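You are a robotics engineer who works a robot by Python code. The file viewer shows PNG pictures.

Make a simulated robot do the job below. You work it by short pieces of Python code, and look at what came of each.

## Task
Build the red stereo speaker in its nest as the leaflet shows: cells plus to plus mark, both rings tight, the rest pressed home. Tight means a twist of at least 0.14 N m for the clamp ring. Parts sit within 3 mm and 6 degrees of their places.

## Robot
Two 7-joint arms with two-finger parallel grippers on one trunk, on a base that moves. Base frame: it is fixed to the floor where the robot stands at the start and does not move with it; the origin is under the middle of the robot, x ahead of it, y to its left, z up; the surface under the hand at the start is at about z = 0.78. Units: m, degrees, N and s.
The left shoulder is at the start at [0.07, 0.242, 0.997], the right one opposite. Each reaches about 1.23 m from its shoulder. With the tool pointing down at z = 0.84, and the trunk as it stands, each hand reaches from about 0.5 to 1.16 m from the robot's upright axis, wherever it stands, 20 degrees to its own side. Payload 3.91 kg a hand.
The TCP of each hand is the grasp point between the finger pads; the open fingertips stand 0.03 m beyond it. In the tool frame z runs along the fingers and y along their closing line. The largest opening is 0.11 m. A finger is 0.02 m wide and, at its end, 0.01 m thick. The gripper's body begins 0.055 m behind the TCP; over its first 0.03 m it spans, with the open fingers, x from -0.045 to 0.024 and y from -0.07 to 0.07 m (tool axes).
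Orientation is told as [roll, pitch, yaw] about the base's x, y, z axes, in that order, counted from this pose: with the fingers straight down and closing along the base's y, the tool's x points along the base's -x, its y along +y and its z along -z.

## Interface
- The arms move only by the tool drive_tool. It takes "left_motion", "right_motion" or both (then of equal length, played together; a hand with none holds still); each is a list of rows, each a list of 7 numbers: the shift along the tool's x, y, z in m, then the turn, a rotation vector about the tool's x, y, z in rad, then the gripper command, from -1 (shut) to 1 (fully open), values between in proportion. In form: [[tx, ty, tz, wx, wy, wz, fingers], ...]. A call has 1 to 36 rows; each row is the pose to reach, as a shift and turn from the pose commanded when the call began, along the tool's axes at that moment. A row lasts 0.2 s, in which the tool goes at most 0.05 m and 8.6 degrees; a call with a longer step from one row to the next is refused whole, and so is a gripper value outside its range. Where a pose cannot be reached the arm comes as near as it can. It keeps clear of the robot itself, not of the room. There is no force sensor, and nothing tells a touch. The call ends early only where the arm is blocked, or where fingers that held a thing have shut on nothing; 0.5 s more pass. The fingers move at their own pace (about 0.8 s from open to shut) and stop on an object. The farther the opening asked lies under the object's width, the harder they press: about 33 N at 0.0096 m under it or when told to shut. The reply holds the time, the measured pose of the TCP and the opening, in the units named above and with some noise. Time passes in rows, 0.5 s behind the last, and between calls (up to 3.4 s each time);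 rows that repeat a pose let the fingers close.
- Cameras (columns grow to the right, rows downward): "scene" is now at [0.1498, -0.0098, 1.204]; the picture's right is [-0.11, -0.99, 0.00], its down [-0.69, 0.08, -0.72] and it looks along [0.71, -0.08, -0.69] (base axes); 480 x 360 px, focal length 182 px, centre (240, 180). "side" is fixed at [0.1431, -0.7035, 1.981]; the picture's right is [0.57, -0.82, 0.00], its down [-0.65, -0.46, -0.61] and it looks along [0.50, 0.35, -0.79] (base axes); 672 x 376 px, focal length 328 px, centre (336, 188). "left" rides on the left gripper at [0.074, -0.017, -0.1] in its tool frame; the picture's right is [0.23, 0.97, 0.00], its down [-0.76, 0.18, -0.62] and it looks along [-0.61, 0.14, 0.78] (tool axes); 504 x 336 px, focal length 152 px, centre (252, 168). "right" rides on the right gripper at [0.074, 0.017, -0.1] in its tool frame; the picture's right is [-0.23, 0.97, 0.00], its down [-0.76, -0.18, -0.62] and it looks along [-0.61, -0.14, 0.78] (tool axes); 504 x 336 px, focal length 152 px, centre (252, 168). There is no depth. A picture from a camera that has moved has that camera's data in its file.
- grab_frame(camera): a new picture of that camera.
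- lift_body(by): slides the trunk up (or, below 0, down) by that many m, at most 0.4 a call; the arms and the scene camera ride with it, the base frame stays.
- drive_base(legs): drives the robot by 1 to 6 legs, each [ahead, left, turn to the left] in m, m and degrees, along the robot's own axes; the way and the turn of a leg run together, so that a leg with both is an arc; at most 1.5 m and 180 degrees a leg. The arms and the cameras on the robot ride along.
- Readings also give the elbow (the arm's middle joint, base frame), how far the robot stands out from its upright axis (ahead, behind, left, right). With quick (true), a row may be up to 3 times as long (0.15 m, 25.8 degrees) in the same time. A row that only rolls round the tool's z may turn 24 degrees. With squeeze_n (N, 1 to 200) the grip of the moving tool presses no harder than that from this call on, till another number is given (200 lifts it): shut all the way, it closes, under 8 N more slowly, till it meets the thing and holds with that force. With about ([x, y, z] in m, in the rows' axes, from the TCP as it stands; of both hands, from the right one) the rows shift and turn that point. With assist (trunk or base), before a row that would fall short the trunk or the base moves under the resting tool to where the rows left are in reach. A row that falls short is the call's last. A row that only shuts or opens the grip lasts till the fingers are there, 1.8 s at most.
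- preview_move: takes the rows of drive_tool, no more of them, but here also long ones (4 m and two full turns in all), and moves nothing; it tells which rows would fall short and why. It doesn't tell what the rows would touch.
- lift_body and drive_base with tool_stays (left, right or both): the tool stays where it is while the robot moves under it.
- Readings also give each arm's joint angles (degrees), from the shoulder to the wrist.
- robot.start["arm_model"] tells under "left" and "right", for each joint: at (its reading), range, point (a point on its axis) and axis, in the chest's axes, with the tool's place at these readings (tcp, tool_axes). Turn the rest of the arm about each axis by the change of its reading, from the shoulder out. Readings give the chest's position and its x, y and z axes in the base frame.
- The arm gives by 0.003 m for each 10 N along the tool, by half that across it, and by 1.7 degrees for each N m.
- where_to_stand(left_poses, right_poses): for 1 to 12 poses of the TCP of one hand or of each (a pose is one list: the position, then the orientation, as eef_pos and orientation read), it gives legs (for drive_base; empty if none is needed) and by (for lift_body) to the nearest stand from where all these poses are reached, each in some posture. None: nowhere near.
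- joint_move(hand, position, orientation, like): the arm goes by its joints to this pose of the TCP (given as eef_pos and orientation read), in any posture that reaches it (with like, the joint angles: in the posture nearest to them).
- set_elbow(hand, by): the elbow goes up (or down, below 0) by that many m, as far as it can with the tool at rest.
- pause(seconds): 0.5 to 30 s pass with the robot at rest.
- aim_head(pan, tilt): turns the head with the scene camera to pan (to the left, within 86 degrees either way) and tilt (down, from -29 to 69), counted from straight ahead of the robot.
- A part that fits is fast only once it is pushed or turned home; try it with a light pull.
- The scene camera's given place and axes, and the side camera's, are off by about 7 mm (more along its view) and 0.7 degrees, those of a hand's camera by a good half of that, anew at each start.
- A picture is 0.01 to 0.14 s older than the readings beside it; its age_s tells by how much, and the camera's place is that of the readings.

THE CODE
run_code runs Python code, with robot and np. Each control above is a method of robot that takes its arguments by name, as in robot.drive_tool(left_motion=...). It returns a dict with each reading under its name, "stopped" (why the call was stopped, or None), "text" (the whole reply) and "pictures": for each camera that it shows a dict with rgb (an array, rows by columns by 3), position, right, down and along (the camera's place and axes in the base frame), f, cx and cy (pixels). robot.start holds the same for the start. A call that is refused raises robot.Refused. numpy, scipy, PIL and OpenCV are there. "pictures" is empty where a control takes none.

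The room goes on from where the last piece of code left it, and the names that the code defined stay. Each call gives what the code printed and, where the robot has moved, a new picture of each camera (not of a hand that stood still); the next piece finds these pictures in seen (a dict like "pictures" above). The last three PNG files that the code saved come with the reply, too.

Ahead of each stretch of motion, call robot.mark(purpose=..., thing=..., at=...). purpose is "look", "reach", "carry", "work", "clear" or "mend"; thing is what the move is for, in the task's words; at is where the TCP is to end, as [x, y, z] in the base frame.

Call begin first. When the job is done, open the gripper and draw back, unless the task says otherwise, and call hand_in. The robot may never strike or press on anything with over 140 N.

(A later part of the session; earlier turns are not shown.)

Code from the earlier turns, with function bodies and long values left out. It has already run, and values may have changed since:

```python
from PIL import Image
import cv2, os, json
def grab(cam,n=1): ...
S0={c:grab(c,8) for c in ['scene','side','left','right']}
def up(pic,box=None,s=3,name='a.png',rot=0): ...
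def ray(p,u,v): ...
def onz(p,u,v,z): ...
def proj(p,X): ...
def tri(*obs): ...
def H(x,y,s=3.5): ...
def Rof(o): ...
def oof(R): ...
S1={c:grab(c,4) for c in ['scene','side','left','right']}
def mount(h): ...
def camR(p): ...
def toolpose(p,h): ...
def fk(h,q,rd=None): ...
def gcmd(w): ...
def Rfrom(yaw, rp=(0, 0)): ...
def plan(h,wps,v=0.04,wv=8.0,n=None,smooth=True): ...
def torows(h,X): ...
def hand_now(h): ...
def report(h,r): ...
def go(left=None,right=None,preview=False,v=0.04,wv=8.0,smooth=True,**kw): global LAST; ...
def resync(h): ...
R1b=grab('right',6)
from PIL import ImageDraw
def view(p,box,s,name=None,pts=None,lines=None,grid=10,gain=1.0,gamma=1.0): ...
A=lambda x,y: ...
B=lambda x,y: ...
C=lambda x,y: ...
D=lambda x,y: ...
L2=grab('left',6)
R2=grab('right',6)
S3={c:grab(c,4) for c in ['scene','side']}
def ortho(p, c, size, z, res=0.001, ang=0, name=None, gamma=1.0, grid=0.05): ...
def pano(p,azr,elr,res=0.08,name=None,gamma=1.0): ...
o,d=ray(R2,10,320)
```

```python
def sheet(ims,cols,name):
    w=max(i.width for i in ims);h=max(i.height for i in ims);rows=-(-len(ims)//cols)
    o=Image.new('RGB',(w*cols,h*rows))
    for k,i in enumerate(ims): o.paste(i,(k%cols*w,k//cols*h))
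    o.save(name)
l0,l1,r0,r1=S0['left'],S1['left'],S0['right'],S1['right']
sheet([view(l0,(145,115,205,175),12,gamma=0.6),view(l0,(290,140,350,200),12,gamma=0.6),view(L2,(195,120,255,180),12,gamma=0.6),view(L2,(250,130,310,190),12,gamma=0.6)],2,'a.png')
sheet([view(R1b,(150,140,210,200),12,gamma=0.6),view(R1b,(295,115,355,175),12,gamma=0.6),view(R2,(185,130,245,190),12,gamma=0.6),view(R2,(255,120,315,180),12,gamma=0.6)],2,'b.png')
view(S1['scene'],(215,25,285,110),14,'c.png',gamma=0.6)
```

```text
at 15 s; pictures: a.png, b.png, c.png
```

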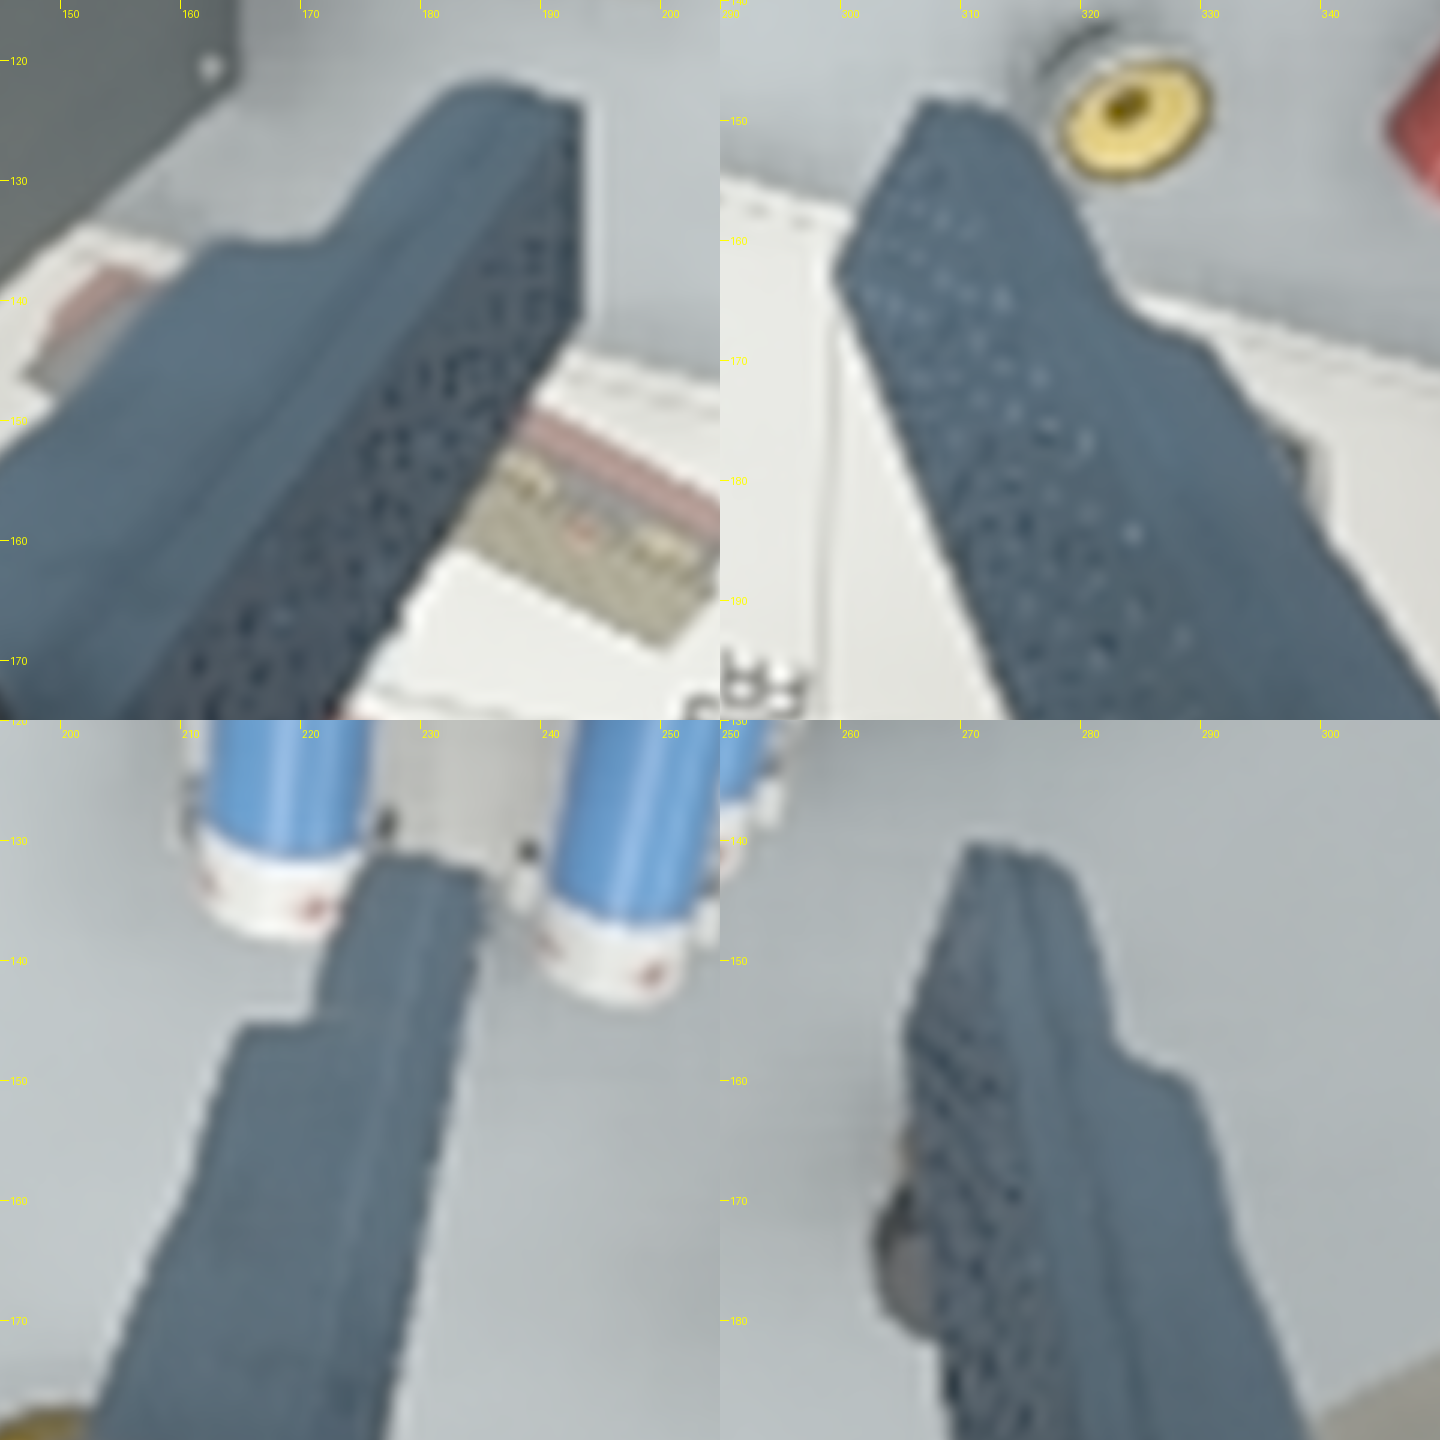

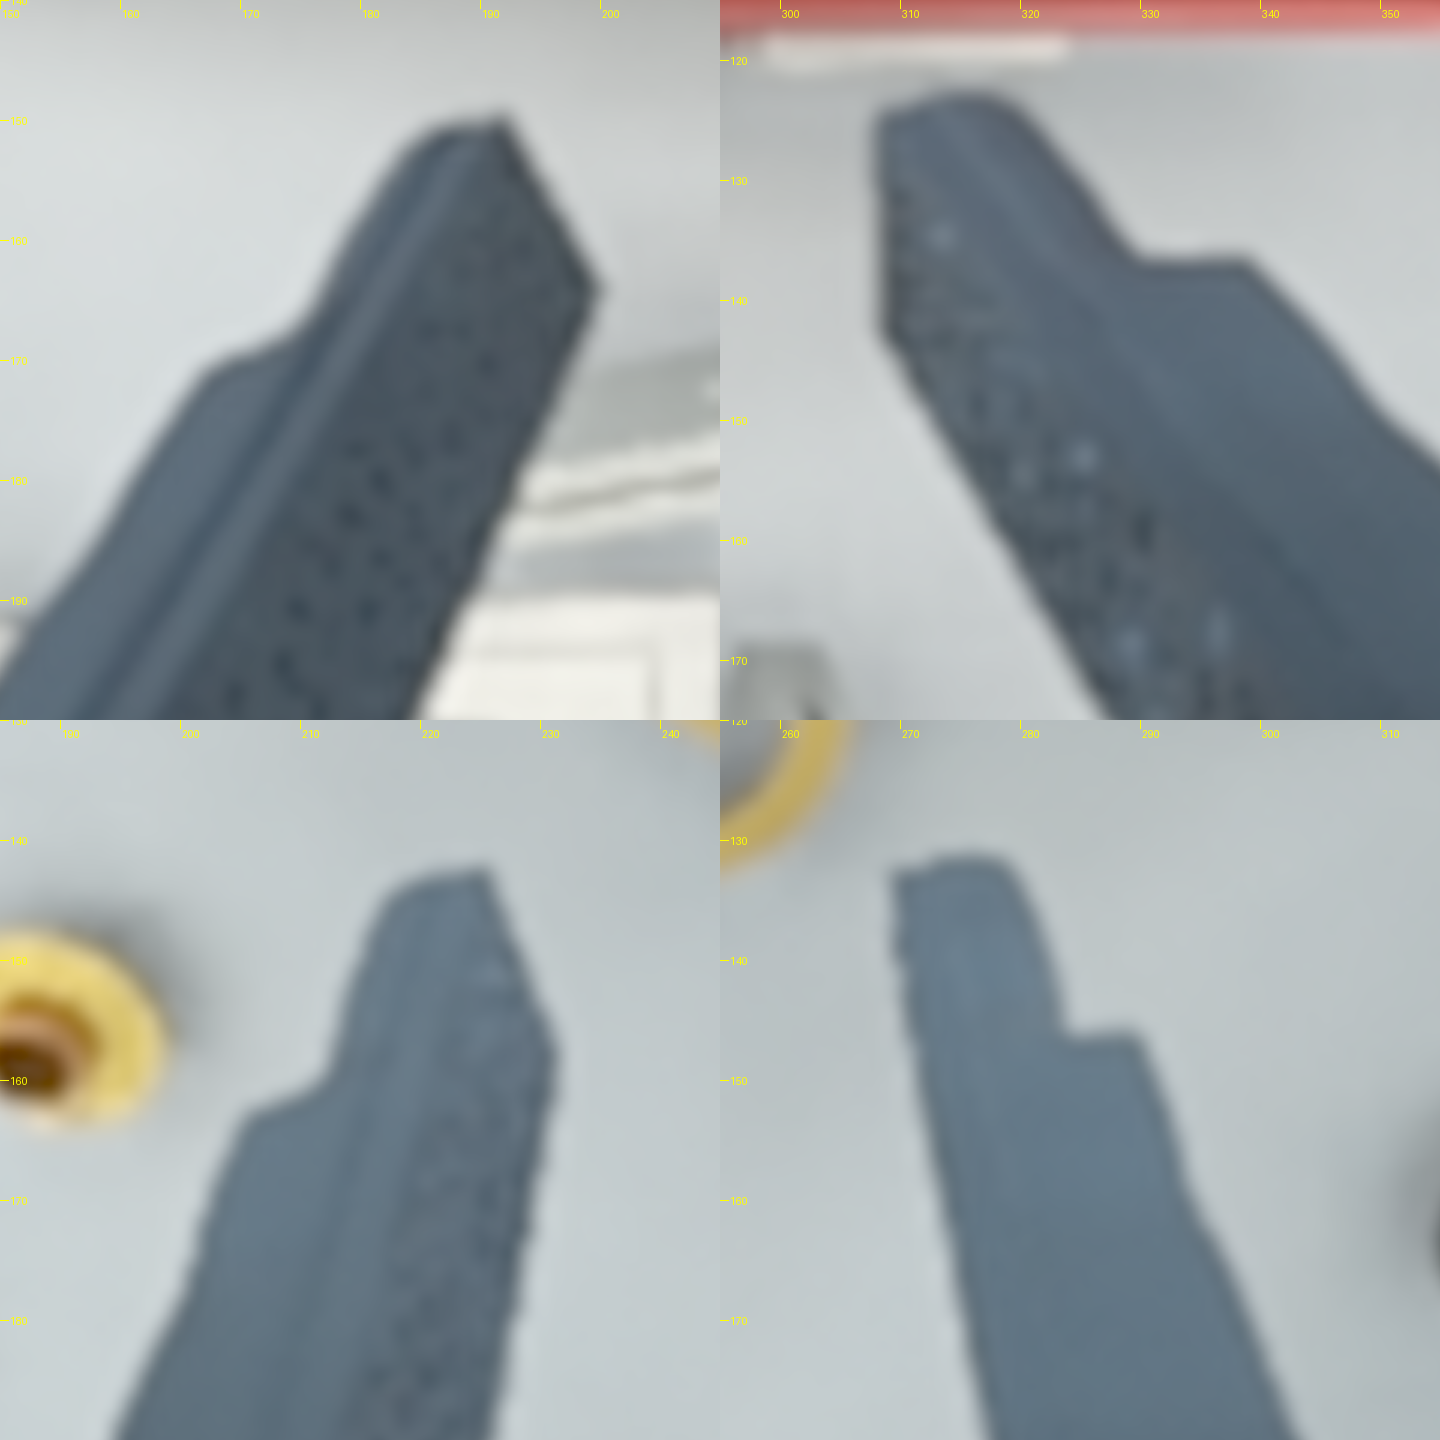

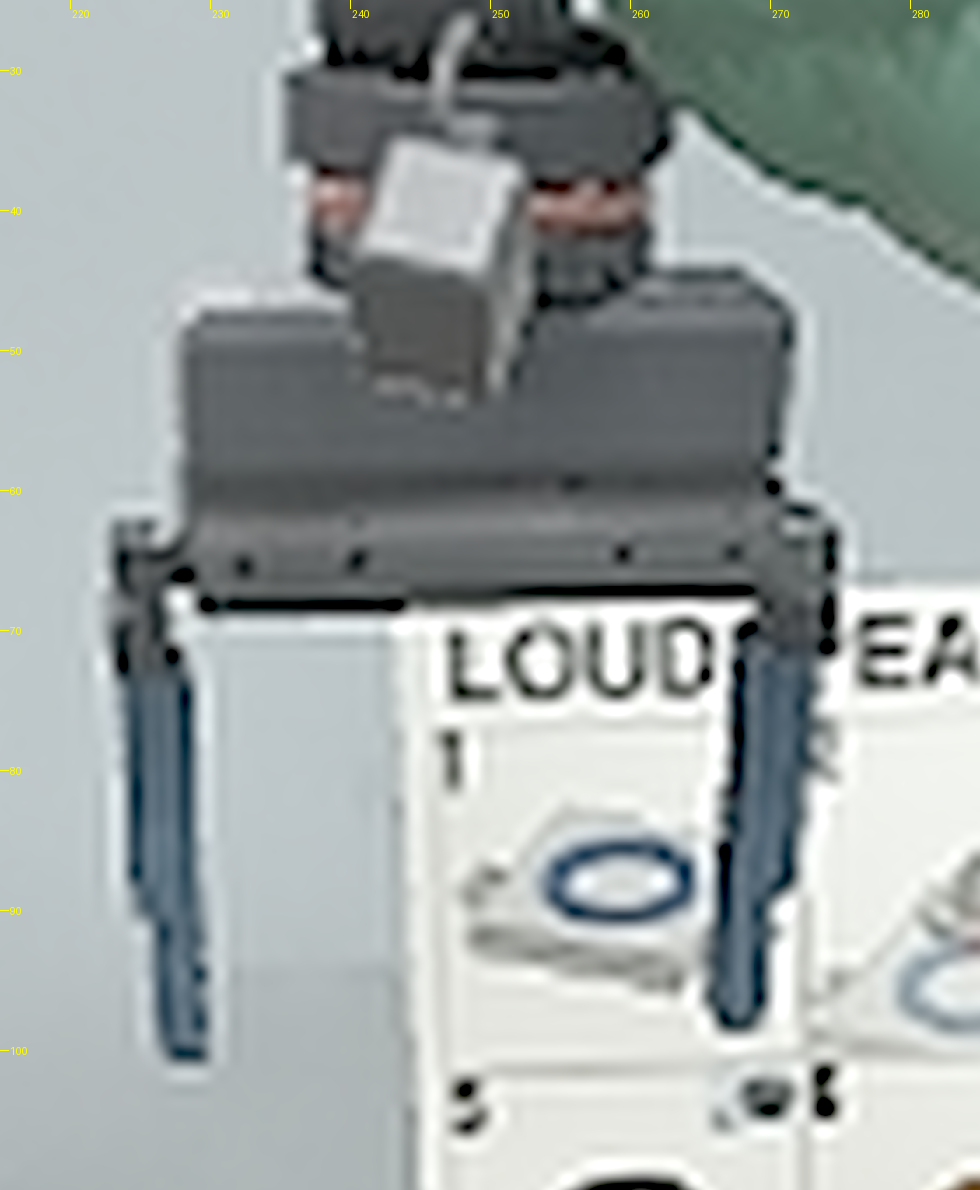

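```python
from scipy.optimize import least_squares
from scipy.ndimage import map_coordinates, gaussian_filter
from scipy.sparse import lil_matrix
IMG={}
def reg(n,p,cam): p['cam']=cam;p['name']=n;IMG[n]=p;return p
for n,p in dict(l0=l0,l1=l1,L2=L2).items(): reg(n,p,'left')
for n,p in dict(r0=r0,r1=r1,R1=R1b,R2=R2).items(): reg(n,p,'right')
for n,p in dict(s0=S0['scene'],s1=S1['scene'],s3=S3['scene']).items(): reg(n,p,'scene')
reg('sd',S3['side'],'side')
PAR={'m_'+c:np.zeros(6) for c in ['left','right','scene','side']}
def corr(p,m,e=None):
    R=p.get('_R')
    if R is None: R=p['_R']=camR(p)
    t=np.array(p['position'])+R@m[:3]; R=R@cv2.Rodrigues(np.array(m[3:]))[0]
    if e is not None: t=t+e[:3]; R=cv2.Rodrigues(np.array(e[3:]))[0]@R
    return dict(position=t,right=R[:,0],down=R[:,1],along=R[:,2],f=p['f'],cx=p['cx'],cy=p['cy'],rgb=p.get('rgb'),rgbf=p.get('rgbf',p.get('rgb')))
def K(n,P=None,pose=True):
    P=P or PAR; p=IMG[n]; return corr(p,P['m_'+p['cam']],P.get('e_'+n) if pose else None)
def toolcam(h,P=None,img=None):
    P=P or PAR; t,M=mount(h)
    q=corr(dict(position=t,_R=M,f=152.1,cx=252.,cy=168.),P['m_'+h])
    if img is not None: q['rgb']=IMG[img]['rgb'];q['rgbf']=IMG[img]['rgbf']
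    return q
BL={}
def addblock(key,deps,fn): BL[key]=(deps,fn)
def prior(name,mu,sig): addblock('prior_'+name,[name],lambda P,mu=np.array(mu,float),sig=np.array(sig,float):(P[name]-mu)/sig)
for c in ['left','right']: prior('m_'+c,np.zeros(6),[0.003,0.003,0.004]+[np.radians(0.35)]*3)
for c in ['scene','side']: prior('m_'+c,np.zeros(6),[0.006,0.006,0.01]+[np.radians(0.6)]*3)
PSIG=[0.0008]*3+[np.radians(0.08)]*3
def use(n):
    if 'e_'+n not in PAR:
        PAR['e_'+n]=np.zeros(6); prior('e_'+n,np.zeros(6),PSIG)
    return ['m_'+IMG[n]['cam'],'e_'+n]
PAR['pad']=np.array([0.01,0.0,0.03]); prior('pad',[0.0098,0,0.0295],[0.0005,0.0005,0.0005])
PAR['step']=np.array([0.01,0.015,0.01]); prior('step',[0.01,0.015,0.01],[0.001,0.01,0.02])
def finger(h,w,sy,kind,uv,sig=0.25):
    def fn(P):
        q=P['step'] if kind=='step' else P['pad']*[1 if kind=='near' else -1,1,1]
        return (proj(toolcam(h,P),[q[0],sy*(w/2+q[1]),q[2]])-uv)/sig
    addblock(('f',h,w,sy,kind),['m_'+h,'pad','step'],fn)
for a in [('left',.11,-1,'near',(193.75,123.5)),('left',.11,-1,'far',(193.75,141.8)),('left',.11,1,'near',(306.8,148.1)),('left',.11,1,'far',(299.3,162.7)),
 ('left',.0332,-1,'near',(235.6,132.4)),('left',.0332,1,'near',(270.7,140.2)),('left',.0332,1,'far',(265.25,155.6)),
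 ('left',.11,-1,'step',(162.5,134.8)),('left',.11,1,'step',(330.8,168.75)),('left',.0332,-1,'step',(215.25,145.2)),('left',.0332,1,'step',(289.4,159.75)),
 ('right',.11,-1,'near',(192.25,149.3)),('right',.11,-1,'far',(200.3,164.0)),('right',.11,1,'near',(307.75,124.3)),('right',.11,1,'far',(308.2,142.7)),('right',.11,-1,'step',(167.1,170.7)),('right',.11,1,'step',(339.2,136.25)),
 ('right',.0399,-1,'near',(225.8,142.0)),('right',.0399,-1,'far',(231.7,157.5)),('right',.0399,1,'near',(269.1,132.6)),('right',.0399,-1,'step',(205.4,162.75)),('right',.0399,1,'step',(290.0,145.7))]: finger(*a)
POBS={}
def point(name,obs,sig=0.3):
    POBS.setdefault(name,{}).update(obs); O=POBS[name]
    if name not in PAR: PAR[name]=tri(*[(K(n),*uv) for n,uv in O.items()])[0]
    for n,uv in obs.items():
        addblock(('p',name,n),use(n)+[name],lambda P,n=n,uv=np.array(uv):(proj(K(n,P),P[name])-uv)/sig)
SD={}
def solve(show=True,free=None):
    names=[n for n in PAR if any(n in d for d,_ in BL.values()) and (free is None or n in free)]
    bl=[(k,d,f) for k,(d,f) in BL.items() if any(n in names for n in d)]
    off={};o=0
    for n in names: off[n]=o;o+=len(PAR[n])
    for it in range(12):
        Hs=np.zeros((o,o));g=np.zeros(o);res={}
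        for k,d,f in bl:
            r_=np.ravel(f(PAR));res[k]=r_; J=[];idx=[]
            for n in d:
                if n not in off: continue
                base=PAR[n]
                for j in range(len(base)):
                    q=base.copy();q[j]+=1e-6;PAR[n]=q;J.append((np.ravel(f(PAR))-r_)/1e-6);idx.append(off[n]+j)
                PAR[n]=base
            J=np.array(J).T; w=np.ones(len(r_)) if str(k).startswith('prior') else 1/np.maximum(1,np.abs(r_)/2)
            Hs[np.ix_(idx,idx)]+=J.T@(J*w[:,None]);g[idx]+=J.T@(r_*w)
        Cv=np.linalg.inv(Hs+np.eye(o)*1.0);dx=-Cv@g
        for n in names: PAR[n]=PAR[n]+dx[off[n]:off[n]+len(PAR[n])]; SD[n]=np.sqrt(np.diag(Cv))[off[n]:off[n]+len(PAR[n])]
        if np.abs(dx).max()<3e-5: break
    if show:
        print('chi2',round(sum((v**2).sum() for v in res.values()),1),'n',sum(len(v) for v in res.values())-o)
        for c in ['left','right','scene','side']:
            n='m_'+c
            if n in SD: print(n,np.round(PAR[n][:3]*1000,1),np.round(np.degrees(PAR[n][3:]),2),'+-',np.round(SD[n][:3]*1000,1),np.round(np.degrees(SD[n][3:]),2))
        print('big',[(k,np.round(v[np.argmax(abs(v))],1)) for k,v in res.items() if abs(v).max()>2.7])
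solve(); print(PAR['pad'],PAR['step'])
sheet([view(l0,(220,95,300,195),9),view(L2,(30,0,220,140),5)],2,'a.png')
view(L2,(200,10,330,150),8,'b.png')
sheet([view(l0,(165,0,225,125),8),view(L2,(370,0,490,115),8)],2,'c.png')
```

```text
chi2 26.1 n 44
m_left [ 0.8  2.2 -2.7] [ 0.11  0.03 -0.15] +- [0.6 0.8 0.6] [0.27 0.2  0.09]
m_right [2.1 0.2 0.7] [-0.05  0.17  0.19] +- [0.6 0.7 0.6] [0.27 0.2  0.09]
m_scene [0. 0. 0.] [0. 0. 0.] +- [ 6.  6. 10.] [0.6 0.6 0.6]
m_side [0. 0. 0.] [0. 0. 0.] +- [ 6.  6. 10.] [0.6 0.6 0.6]
big []
[0.0094 0.0007 0.0296] [0.0096 0.0142 0.0001]
at 15 s; pictures: a.png, b.png, c.png
```

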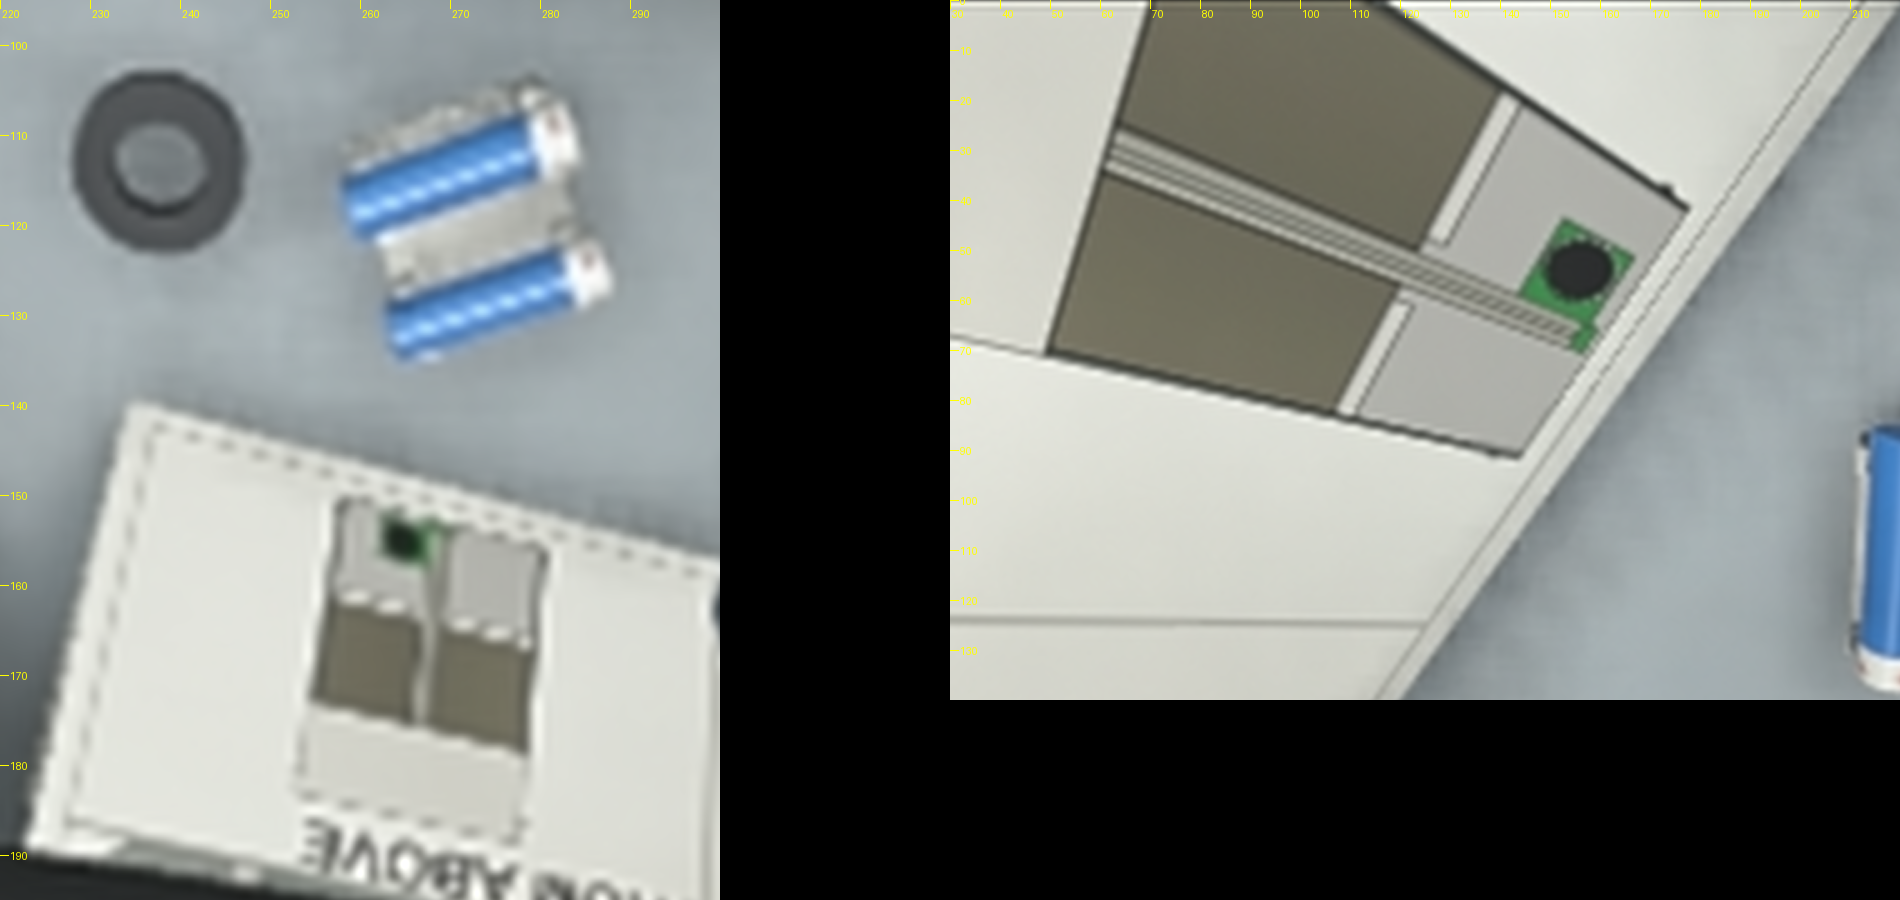

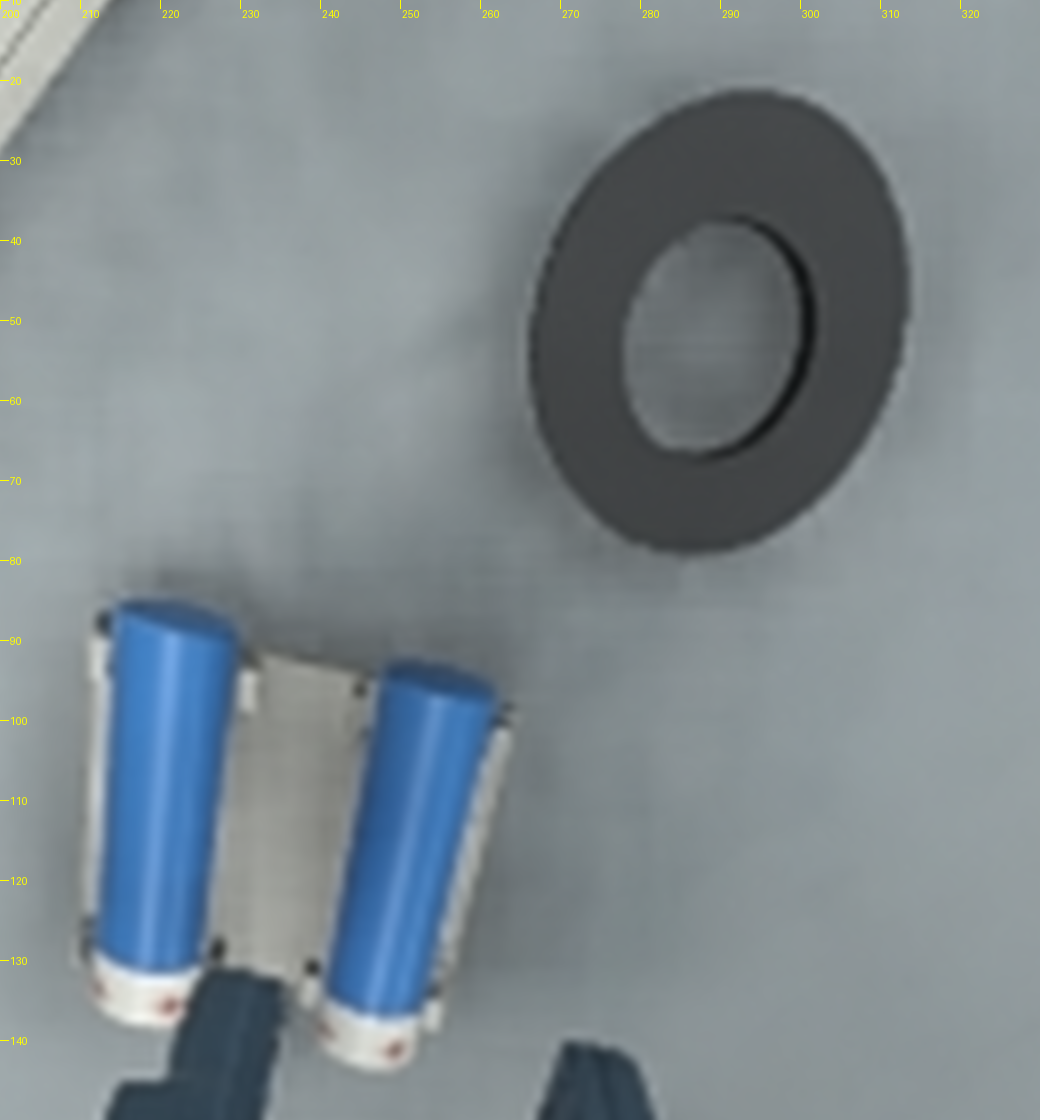

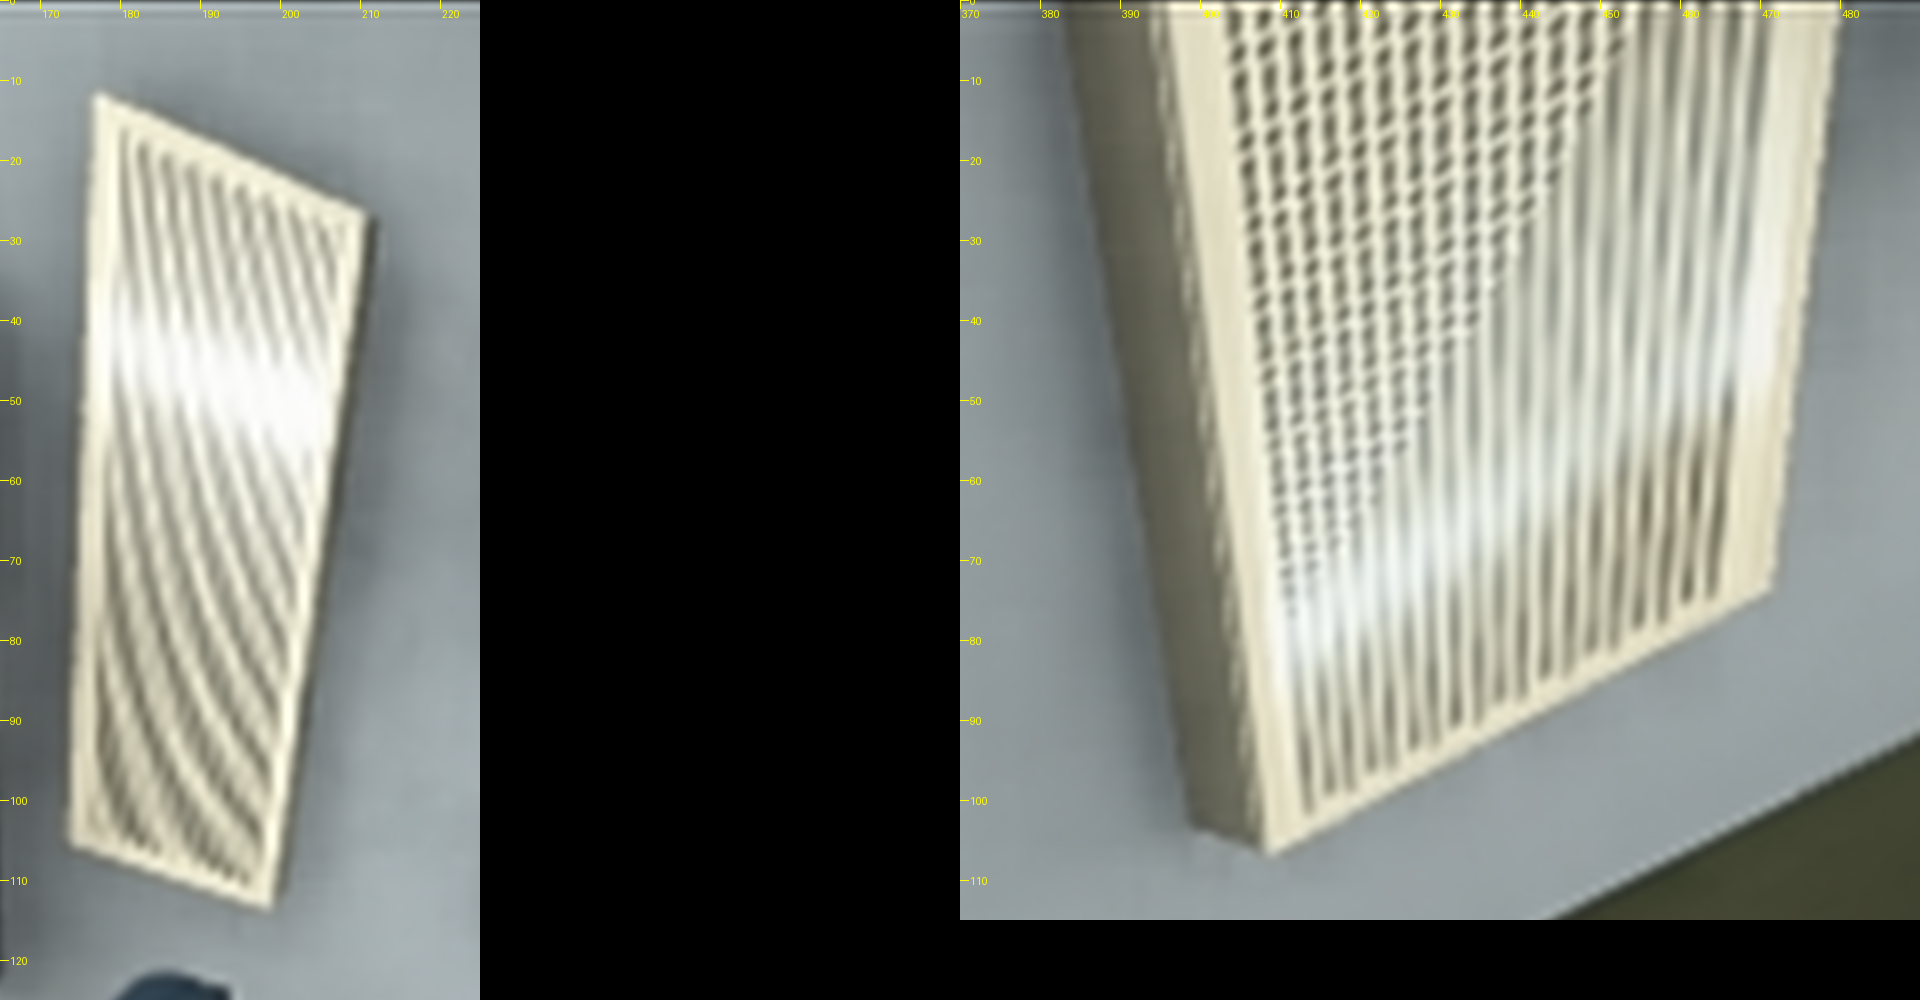

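```python
EDG={}
def findedges(cam,X,rng=2.0,wts=None,pol=0,minc=4,blur=0.5):
    u=proj(cam,X[:,0]);t=proj(cam,X[:,1])-u;t/=np.linalg.norm(t,axis=1)[:,None]+1e-12;nn=np.stack([t[:,1],-t[:,0]],1)
    a=cam['rgbf'].astype(np.float32)
    if wts is not None: a=(a@np.array(wts,np.float32))[...,None]
    a=gaussian_filter(a,(blur,blur,0))
    s=np.arange(-rng-0.5,rng+0.51,0.1)
    pr=0
    for k in (-0.7,0,0.7):
        q=u[:,None]+k*t[:,None]+s[None,:,None]*nn[:,None]-0.5
        pr=pr+np.stack([map_coordinates(a[...,c],[q[...,1],q[...,0]],order=3,mode='nearest') for c in range(a.shape[2])],-1)/3
    gr=pr[:,10:]-pr[:,:-10]; ss=s[5:-5]
    m=np.sqrt((gr**2).mean(-1)) if pol==0 else pol*gr.mean(-1)
    j=m.argmax(1); ok=(j>0)&(j<len(ss)-1)&(m.max(1)>minc)&(u[:,0]>2)&(u[:,1]>2)&(u[:,0]<a.shape[1]-2)&(u[:,1]<a.shape[0]-2)
    return u+ss[j][:,None]*nn,nn,ok
def edges(key,n,deps,fn,sig=0.3,tool=False,keep=None,neff=8,**kw):
    h=IMG[n]['cam']; camf=(lambda P:toolcam(h,P,n)) if tool else (lambda P:K(n,P))
    m,nn,ok=findedges(camf(PAR),fn(PAR),**kw)
    if keep is not None: ok&=keep(m)
    if ok.sum()==0: BL.pop(('e',key,n),None);EDG.pop((key,n),None); return 0
    sg=sig*np.sqrt(max(1,ok.sum()/neff))
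    addblock(('e',key,n),(['m_'+h] if tool else use(n))+list(deps),lambda P:((proj(camf(P),fn(P)[ok,0])-m[ok])*nn[ok]).sum(1)/sg)
    EDG[(key,n)]=(m[ok],fn,camf); return int(ok.sum())
def drop(key,n=None):
    for k in list(EDG):
        if str(k[0]).startswith(key) and n in (None,k[1]): EDG.pop(k);BL.pop(('e',)+k,None)
def show(n,box,s,name=None,extra=None,**kw):
    im=view(K(n),box,s,lines=extra,**kw); d=ImageDraw.Draw(im)
    for (k,nn),(m,fn,camf) in EDG.items():
        if nn!=n: continue
        for q in (proj(camf(PAR),fn(PAR)[:,0])-box[:2])*s: d.ellipse([q[0]-1.5,q[1]-1.5,q[0]+1.5,q[1]+1.5],fill=(0,255,0))
        for q in (m-box[:2])*s: d.ellipse([q[0]-1,q[1]-1,q[0]+1,q[1]+1],fill=(255,0,255))
    if name: im.save(name)
    return im
def around(n,X,half,s=None,**kw):
    u=proj(K(n),X); b=[int(u[0]-half),int(u[1]-half),int(u[0]-half)+2*half,int(u[1]-half)+2*half]
    return show(n,b,s or 300/half,**kw)
def arc(c,r,a0=0,a1=360,N=36):
    a=np.radians(np.linspace(a0,a1,N,endpoint=(a1-a0)<360)); e=np.stack([np.cos(a),np.sin(a),0*a],1); t=np.stack([-np.sin(a),np.cos(a),0*a],1)
    X=np.asarray(c)[:3]+r*e; return np.stack([X,X+1e-3*t],1)
def seg(a,b,N=10,f0=0.08,f1=0.92):
    a=np.asarray(a,float);b=np.asarray(b,float);X=a+np.linspace(f0,f1,N)[:,None]*(b-a); return np.stack([X,X+1e-3*(b-a)/np.linalg.norm(b-a)],1)
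def away(n,c):
    d=np.asarray(c)[:2]-K(n)['position'][:2]; return np.degrees(np.arctan2(d[1],d[0]))
point('lf_dot',dict(l0=(264.8,155.0),L2=(156.0,53.8)))
point('lf_c1',dict(l0=(278.8,179.1),L2=(48.8,70.8)),0.4)
point('lf_c2',dict(l0=(257.3,150.1),L2=(178.4,41.4)),0.4)
point('lf_c3',dict(l0=(281.0,155.7),L2=(144.2,92.2)),0.4)
point('gr_nr',dict(l0=(176.9,11.25),L2=(471.5,73.6)))
point('gr_nl',dict(l0=(211,26.5),L2=(408.25,107.4)))
point('lf_bl',dict(l0=(355.5,172.3),L2=(83.7,189.7)),0.6)
for n,a,c in [('plus2',A(1571,968),C(715,184)),('minus2',B(205,964),C(856,153)),('plus1',B(626,963),C(1072,104)),('minus1',B(910,959),C(1223,71))]: point(n,dict(R1=a,r1=c),0.25)
solve()
for n in POBS: print(n,PAR[n])
PAR['zt']=np.array([0.778])
PAR['magnet']=np.r_[tri((K('l0'),237.8,113),(K('L2'),288.7,52))[0],0.025]; print(PAR['magnet'])
def vcyl(name,n,rng=2.0,near=True,**kw):
    a=away(n,PAR[name])
    edges(name+'_t',n,[name],lambda P:arc(P[name][:3],P[name][3],a-85,a+85,16),rng=rng,**kw)
    if near: edges(name+'_b',n,[name,'zt'],lambda P:arc([P[name][0],P[name][1],P['zt'][0]],P[name][3],a+115,a+245,12),rng=rng,**kw)
PAR['magnet'][2]=0.786
for it in range(2):
    for n in ['l0','l1','L2']: vcyl('magnet',n,rng=2.5 if it==0 else 1.2)
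    solve(it==1)
print(PAR['magnet'],PAR['zt'],SD['zt'])
def cellaxes(q):
    a=np.array([np.cos(q[3]),np.sin(q[3]),q[4] if len(q)>4 else 0]);a/=np.linalg.norm(a); return a
PAR['celld']=np.array([0.009,0.065,0.011]); prior('celld',[0.009,0.065,0.011],[0.001,0.003,0.003])
def cellfit(name,n,rng=2.0,tool=False,ends=True,sides=(0,1),keep=None):
    o=(toolcam(IMG[n]['cam']) if tool else K(n))['position']
    def fr(P):
        q=P[name];a=cellaxes(q);v=o-q[:3];v=v-a*(v@a);d=np.linalg.norm(v);v=v/d;return q[:3],a,v,np.cross(a,v),d
    def side(P,s):
        c,a,v,w,d=fr(P);r,L,b=P['celld'];k=r/d;e=r*(k*v+s*np.sqrt(1-k*k)*w);return seg(c+e-a*L/2,c+e+a*(L/2-b),14,0.1,0.9)
    def ring(P,x,sg):
        c,a,v,w,d=fr(P);r,L,b=P['celld'];th=np.radians(np.linspace(-55,55,7));xx=[-L/2,L/2-b,L/2][x]
        X=c+a*xx+r*(sg*np.cos(th)[:,None]*v+np.sin(th)[:,None]*w);return np.stack([X,X+1e-3*(-sg*np.sin(th)[:,None]*v+np.cos(th)[:,None]*w)],1)
    kw=dict(rng=rng,tool=tool,keep=keep)
    for s in sides: edges(name+'_s%d'%s,n,[name,'celld'],lambda P,s=s:side(P,2*s-1),wts=(-1,0,1),**kw)
    c,a,v,w,d=fr(PAR);x=(o-c)@a
    edges(name+'_band',n,[name,'celld'],lambda P:ring(P,1,1),wts=(1,0,0),neff=3,**kw)
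    if ends:
        edges(name+'_m',n,[name,'celld'],lambda P:ring(P,0,-1 if x<-0.0325 else 1),wts=(-1,0,1),neff=3,**kw)
        edges(name+'_p',n,[name,'celld'],lambda P:ring(P,2,-1 if x>0.0325 else 1),neff=3,**kw)
PAR['cellA']=np.r_[tri((K('l0'),271.2,114),(K('L2'),250,121))[0],np.radians(123)]
PAR['cellB']=np.r_[tri((K('l0'),275.3,128.5),(K('L2'),220,114.5))[0],np.radians(123)]
for it in range(3):
    for c in ['cellA','cellB']:
        for n in ['l0','l1','L2']: cellfit(c,n,[3,2,1.2][it])
    solve(it==2)
for c in ['cellA','cellB']: print(PAR[c][:3],np.degrees(PAR[c][3]),SD[c])
print(PAR['celld'],PAR['zt'],[ (n,np.round(PAR['e_'+n][:3]*1000,1)) for n in ['l0','l1','L2']])
sheet([around('l0',[0.82,0.40,0.79],35,12),around('L2',PAR['cellA'][:3],52,8)],2,'a.png')
```

```text
chi2 28.4 n 55
m_left [ 0.9  2.  -2.7] [ 0.06  0.01 -0.16] +- [0.4 0.6 0.6] [0.19 0.14 0.08]
m_right [ 2.1 -0.1  0.7] [-0.13  0.16  0.2 ] +- [0.5 0.6 0.6] [0.22 0.2  0.08]
m_scene [0. 0. 0.] [0. 0. 0.] +- [ 6.  6. 10.] [0.6 0.6 0.6]
m_side [0. 0. 0.] [0. 0. 0.] +- [ 6.  6. 10.] [0.6 0.6 0.6]
big []
lf_dot [0.921  0.4366 0.8031]
lf_c1 [0.9549 0.484  0.859 ]
lf_c2 [0.9103 0.4115 0.8026]
lf_c3 [0.9174 0.4869 0.7939]
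gr_nr [0.6693 0.2025 0.7982]
gr_nl [0.6755 0.2619 0.7977]
lf_bl [0.931  0.761  0.7837]
plus2 [ 0.7179 -0.2932  0.7933]
minus2 [ 0.7199 -0.2645  0.7926]
plus1 [ 0.7227 -0.2221  0.7937]
minus1 [ 0.7247 -0.1932  0.793 ]
[0.8252 0.3368 0.7825 0.025 ]
chi2 38.4 n 134
m_left [ 1.1  1.7 -2.7] [-0.08 -0.04 -0.19] +- [0.4 0.5 0.6] [0.16 0.14 0.08]
m_right [ 2.1 -0.2  0.7] [-0.18  0.17  0.2 ] +- [0.5 0.6 0.6] [0.22 0.2  0.08]
m_scene [0. 0. 0.] [0. 0. 0.] +- [ 6.  6. 10.] [0.6 0.6 0.6]
m_side [0. 0. 0.] [0. 0. 0.] +- [ 6.  6. 10.] [0.6 0.6 0.6]
big []
[0.8249 0.3374 0.791  0.0248] [0.7836] [0.002]
chi2 133.3 n 417
m_left [ 1.3  1.6 -3. ] [-0.14 -0.12 -0.22] +- [0.4 0.5 0.6] [0.16 0.13 0.08]
m_right [ 2.  -0.3  0.5] [-0.21  0.19  0.21] +- [0.5 0.6 0.6] [0.22 0.19 0.08]
m_scene [0. 0. 0.] [0. 0. 0.] +- [ 6.  6. 10.] [0.6 0.6 0.6]
m_side [0. 0. 0.] [0. 0. 0.] +- [ 6.  6. 10.] [0.6 0.6 0.6]
big [(('e', 'cellA_m', 'L2'), np.float64(-2.8))]
[0.804  0.4187 0.7975] 123.80231260527071 [0.0007 0.0007 0.0017 0.0062]
[0.8371 0.4409 0.7977] 123.50895121288366 [0.0007 0.0008 0.0017 0.0062]
[0.0085 0.0622 0.0104] [0.7828] [('l0', array([-0.3,  0.1, -0.2])), ('l1', array([-0. ,  0.2, -0. ])), ('L2', array([ 0.3, -0.3,  0.2]))]
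at 15 s; pictures: a.png
```

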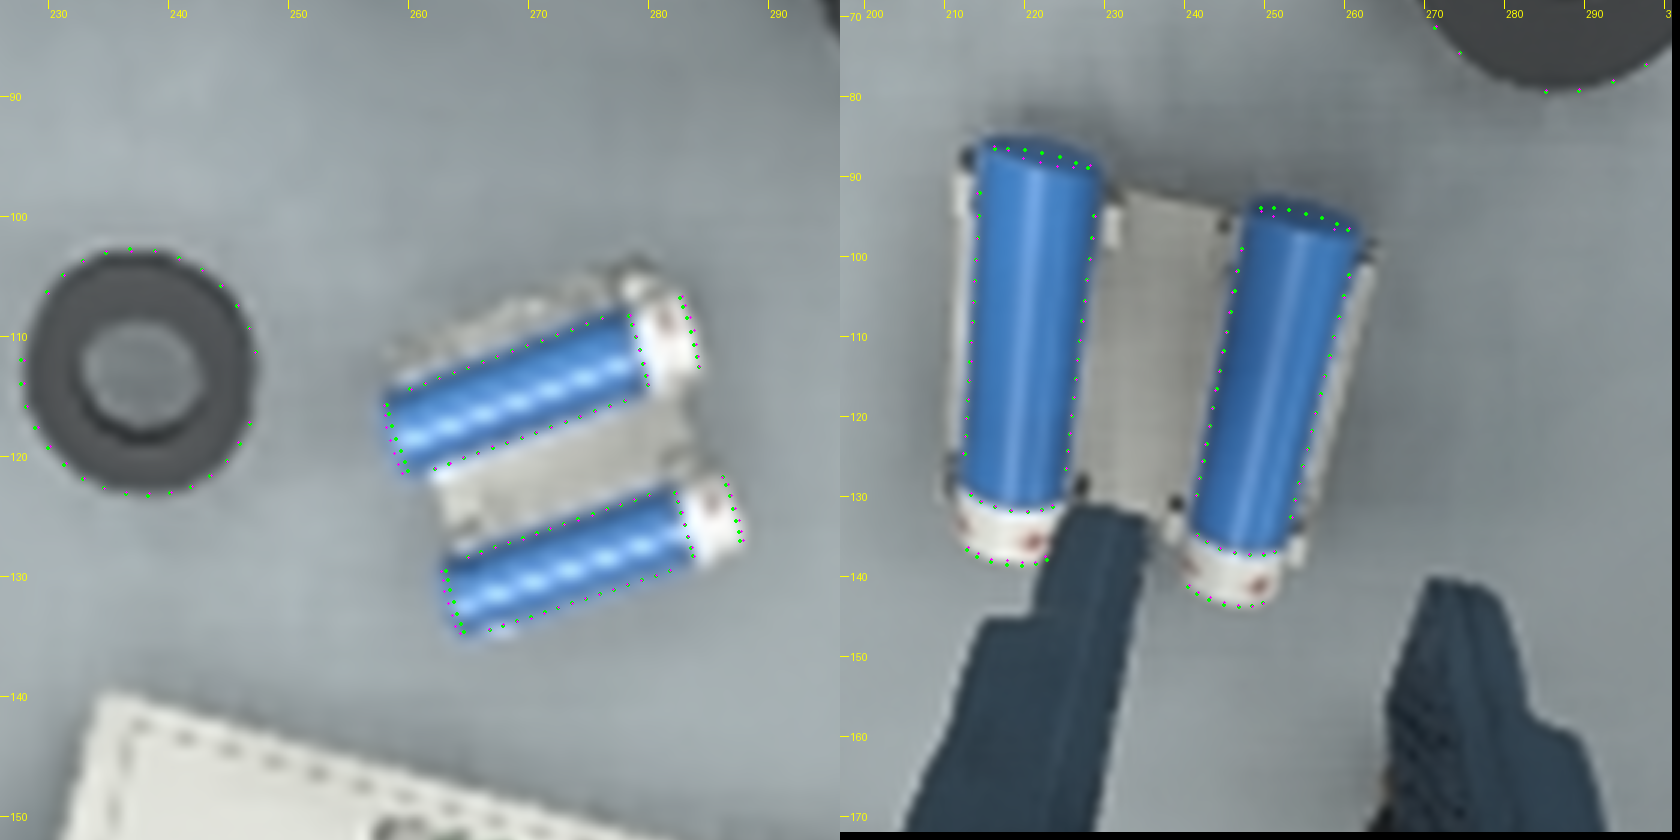

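```python
PAR['celld']=np.array([0.009,0.065,0.011]); prior('celld',[0.009,0.065,0.011],[0.0004,0.001,0.003])
for c in ['cellA','cellB']: PAR[c][:3]-=0.0013*cellaxes(PAR[c])
for it in range(2):
    for c in ['cellA','cellB']:
        for n in ['l0','l1','L2']: cellfit(c,n,1.0)
    solve(False)
def circ(name,n,rng=1.5,a0=0,a1=360,N=24,ri=3,**kw):
    return edges(name+'_c%d_%d'%(ri,0),n,[name],lambda P:arc(P[name][:3],P[name][ri],a0,a1,N),rng=rng,**kw)
PAR['ringR']=np.r_[onz(K('R2'),251,118.2,0.79),0.0275]
PAR['ringL']=np.r_[onz(K('l0'),*H(581,777),0.79),0.0275]
PAR['redring']=np.r_[tri((K('r0'),*H(1257,843)),(K('R1'),46,149.5))[0],0.03]
PAR['drvR']=np.r_[tri((K('R2'),197.7,54),(K('r0'),*H(1690,753)))[0],0.014]
PAR['drvL']=np.r_[tri((K('L2'),146.5,171.5),(K('l0'),324.6,150))[0],0.014]
PAR['knob']=np.r_[onz(K('r1'),*C(1743,746),0.793),0.012]
for k in ['ringR','ringL','redring','drvR','drvL','knob','cellA','cellB','celld','zt']: print(k,PAR[k])
ims=[]
for k,ns in [('ringR',['r0','R2']),('redring',['r0','R1']),('drvR',['r0','R2']),('drvL',['l0','L2']),('ringL',['l0']),('knob',['r1'])]:
    for n in ns: ims.append(around(n,PAR[k][:3],36 if n=='R1' else 22,200/(36 if n=='R1' else 22),extra=[arc(PAR[k][:3],PAR[k][3],0,359)[:,0]]))
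ims.append(view(R1b,(230,130,280,180),8))
ims.append(view(R2,(280,75,330,125),8))
sheet(ims,4,'a.png')
```

```text
ringR [ 0.854  -0.899   0.79    0.0275]
ringL [0.7665 0.5855 0.79   0.0275]
redring [ 0.7696 -0.5776  0.7816  0.03  ]
drvR [ 0.7498 -0.8574  0.8103  0.014 ]
drvL [0.8632 0.5966 0.8065 0.014 ]
knob [ 0.8843 -0.0493  0.793   0.012 ]
cellA [0.8042 0.4186 0.7965 2.1602]
cellB [0.8375 0.4408 0.7967 2.1563]
celld [0.0085 0.0635 0.0105]
zt [0.7824]
at 15 s; pictures: a.png
```

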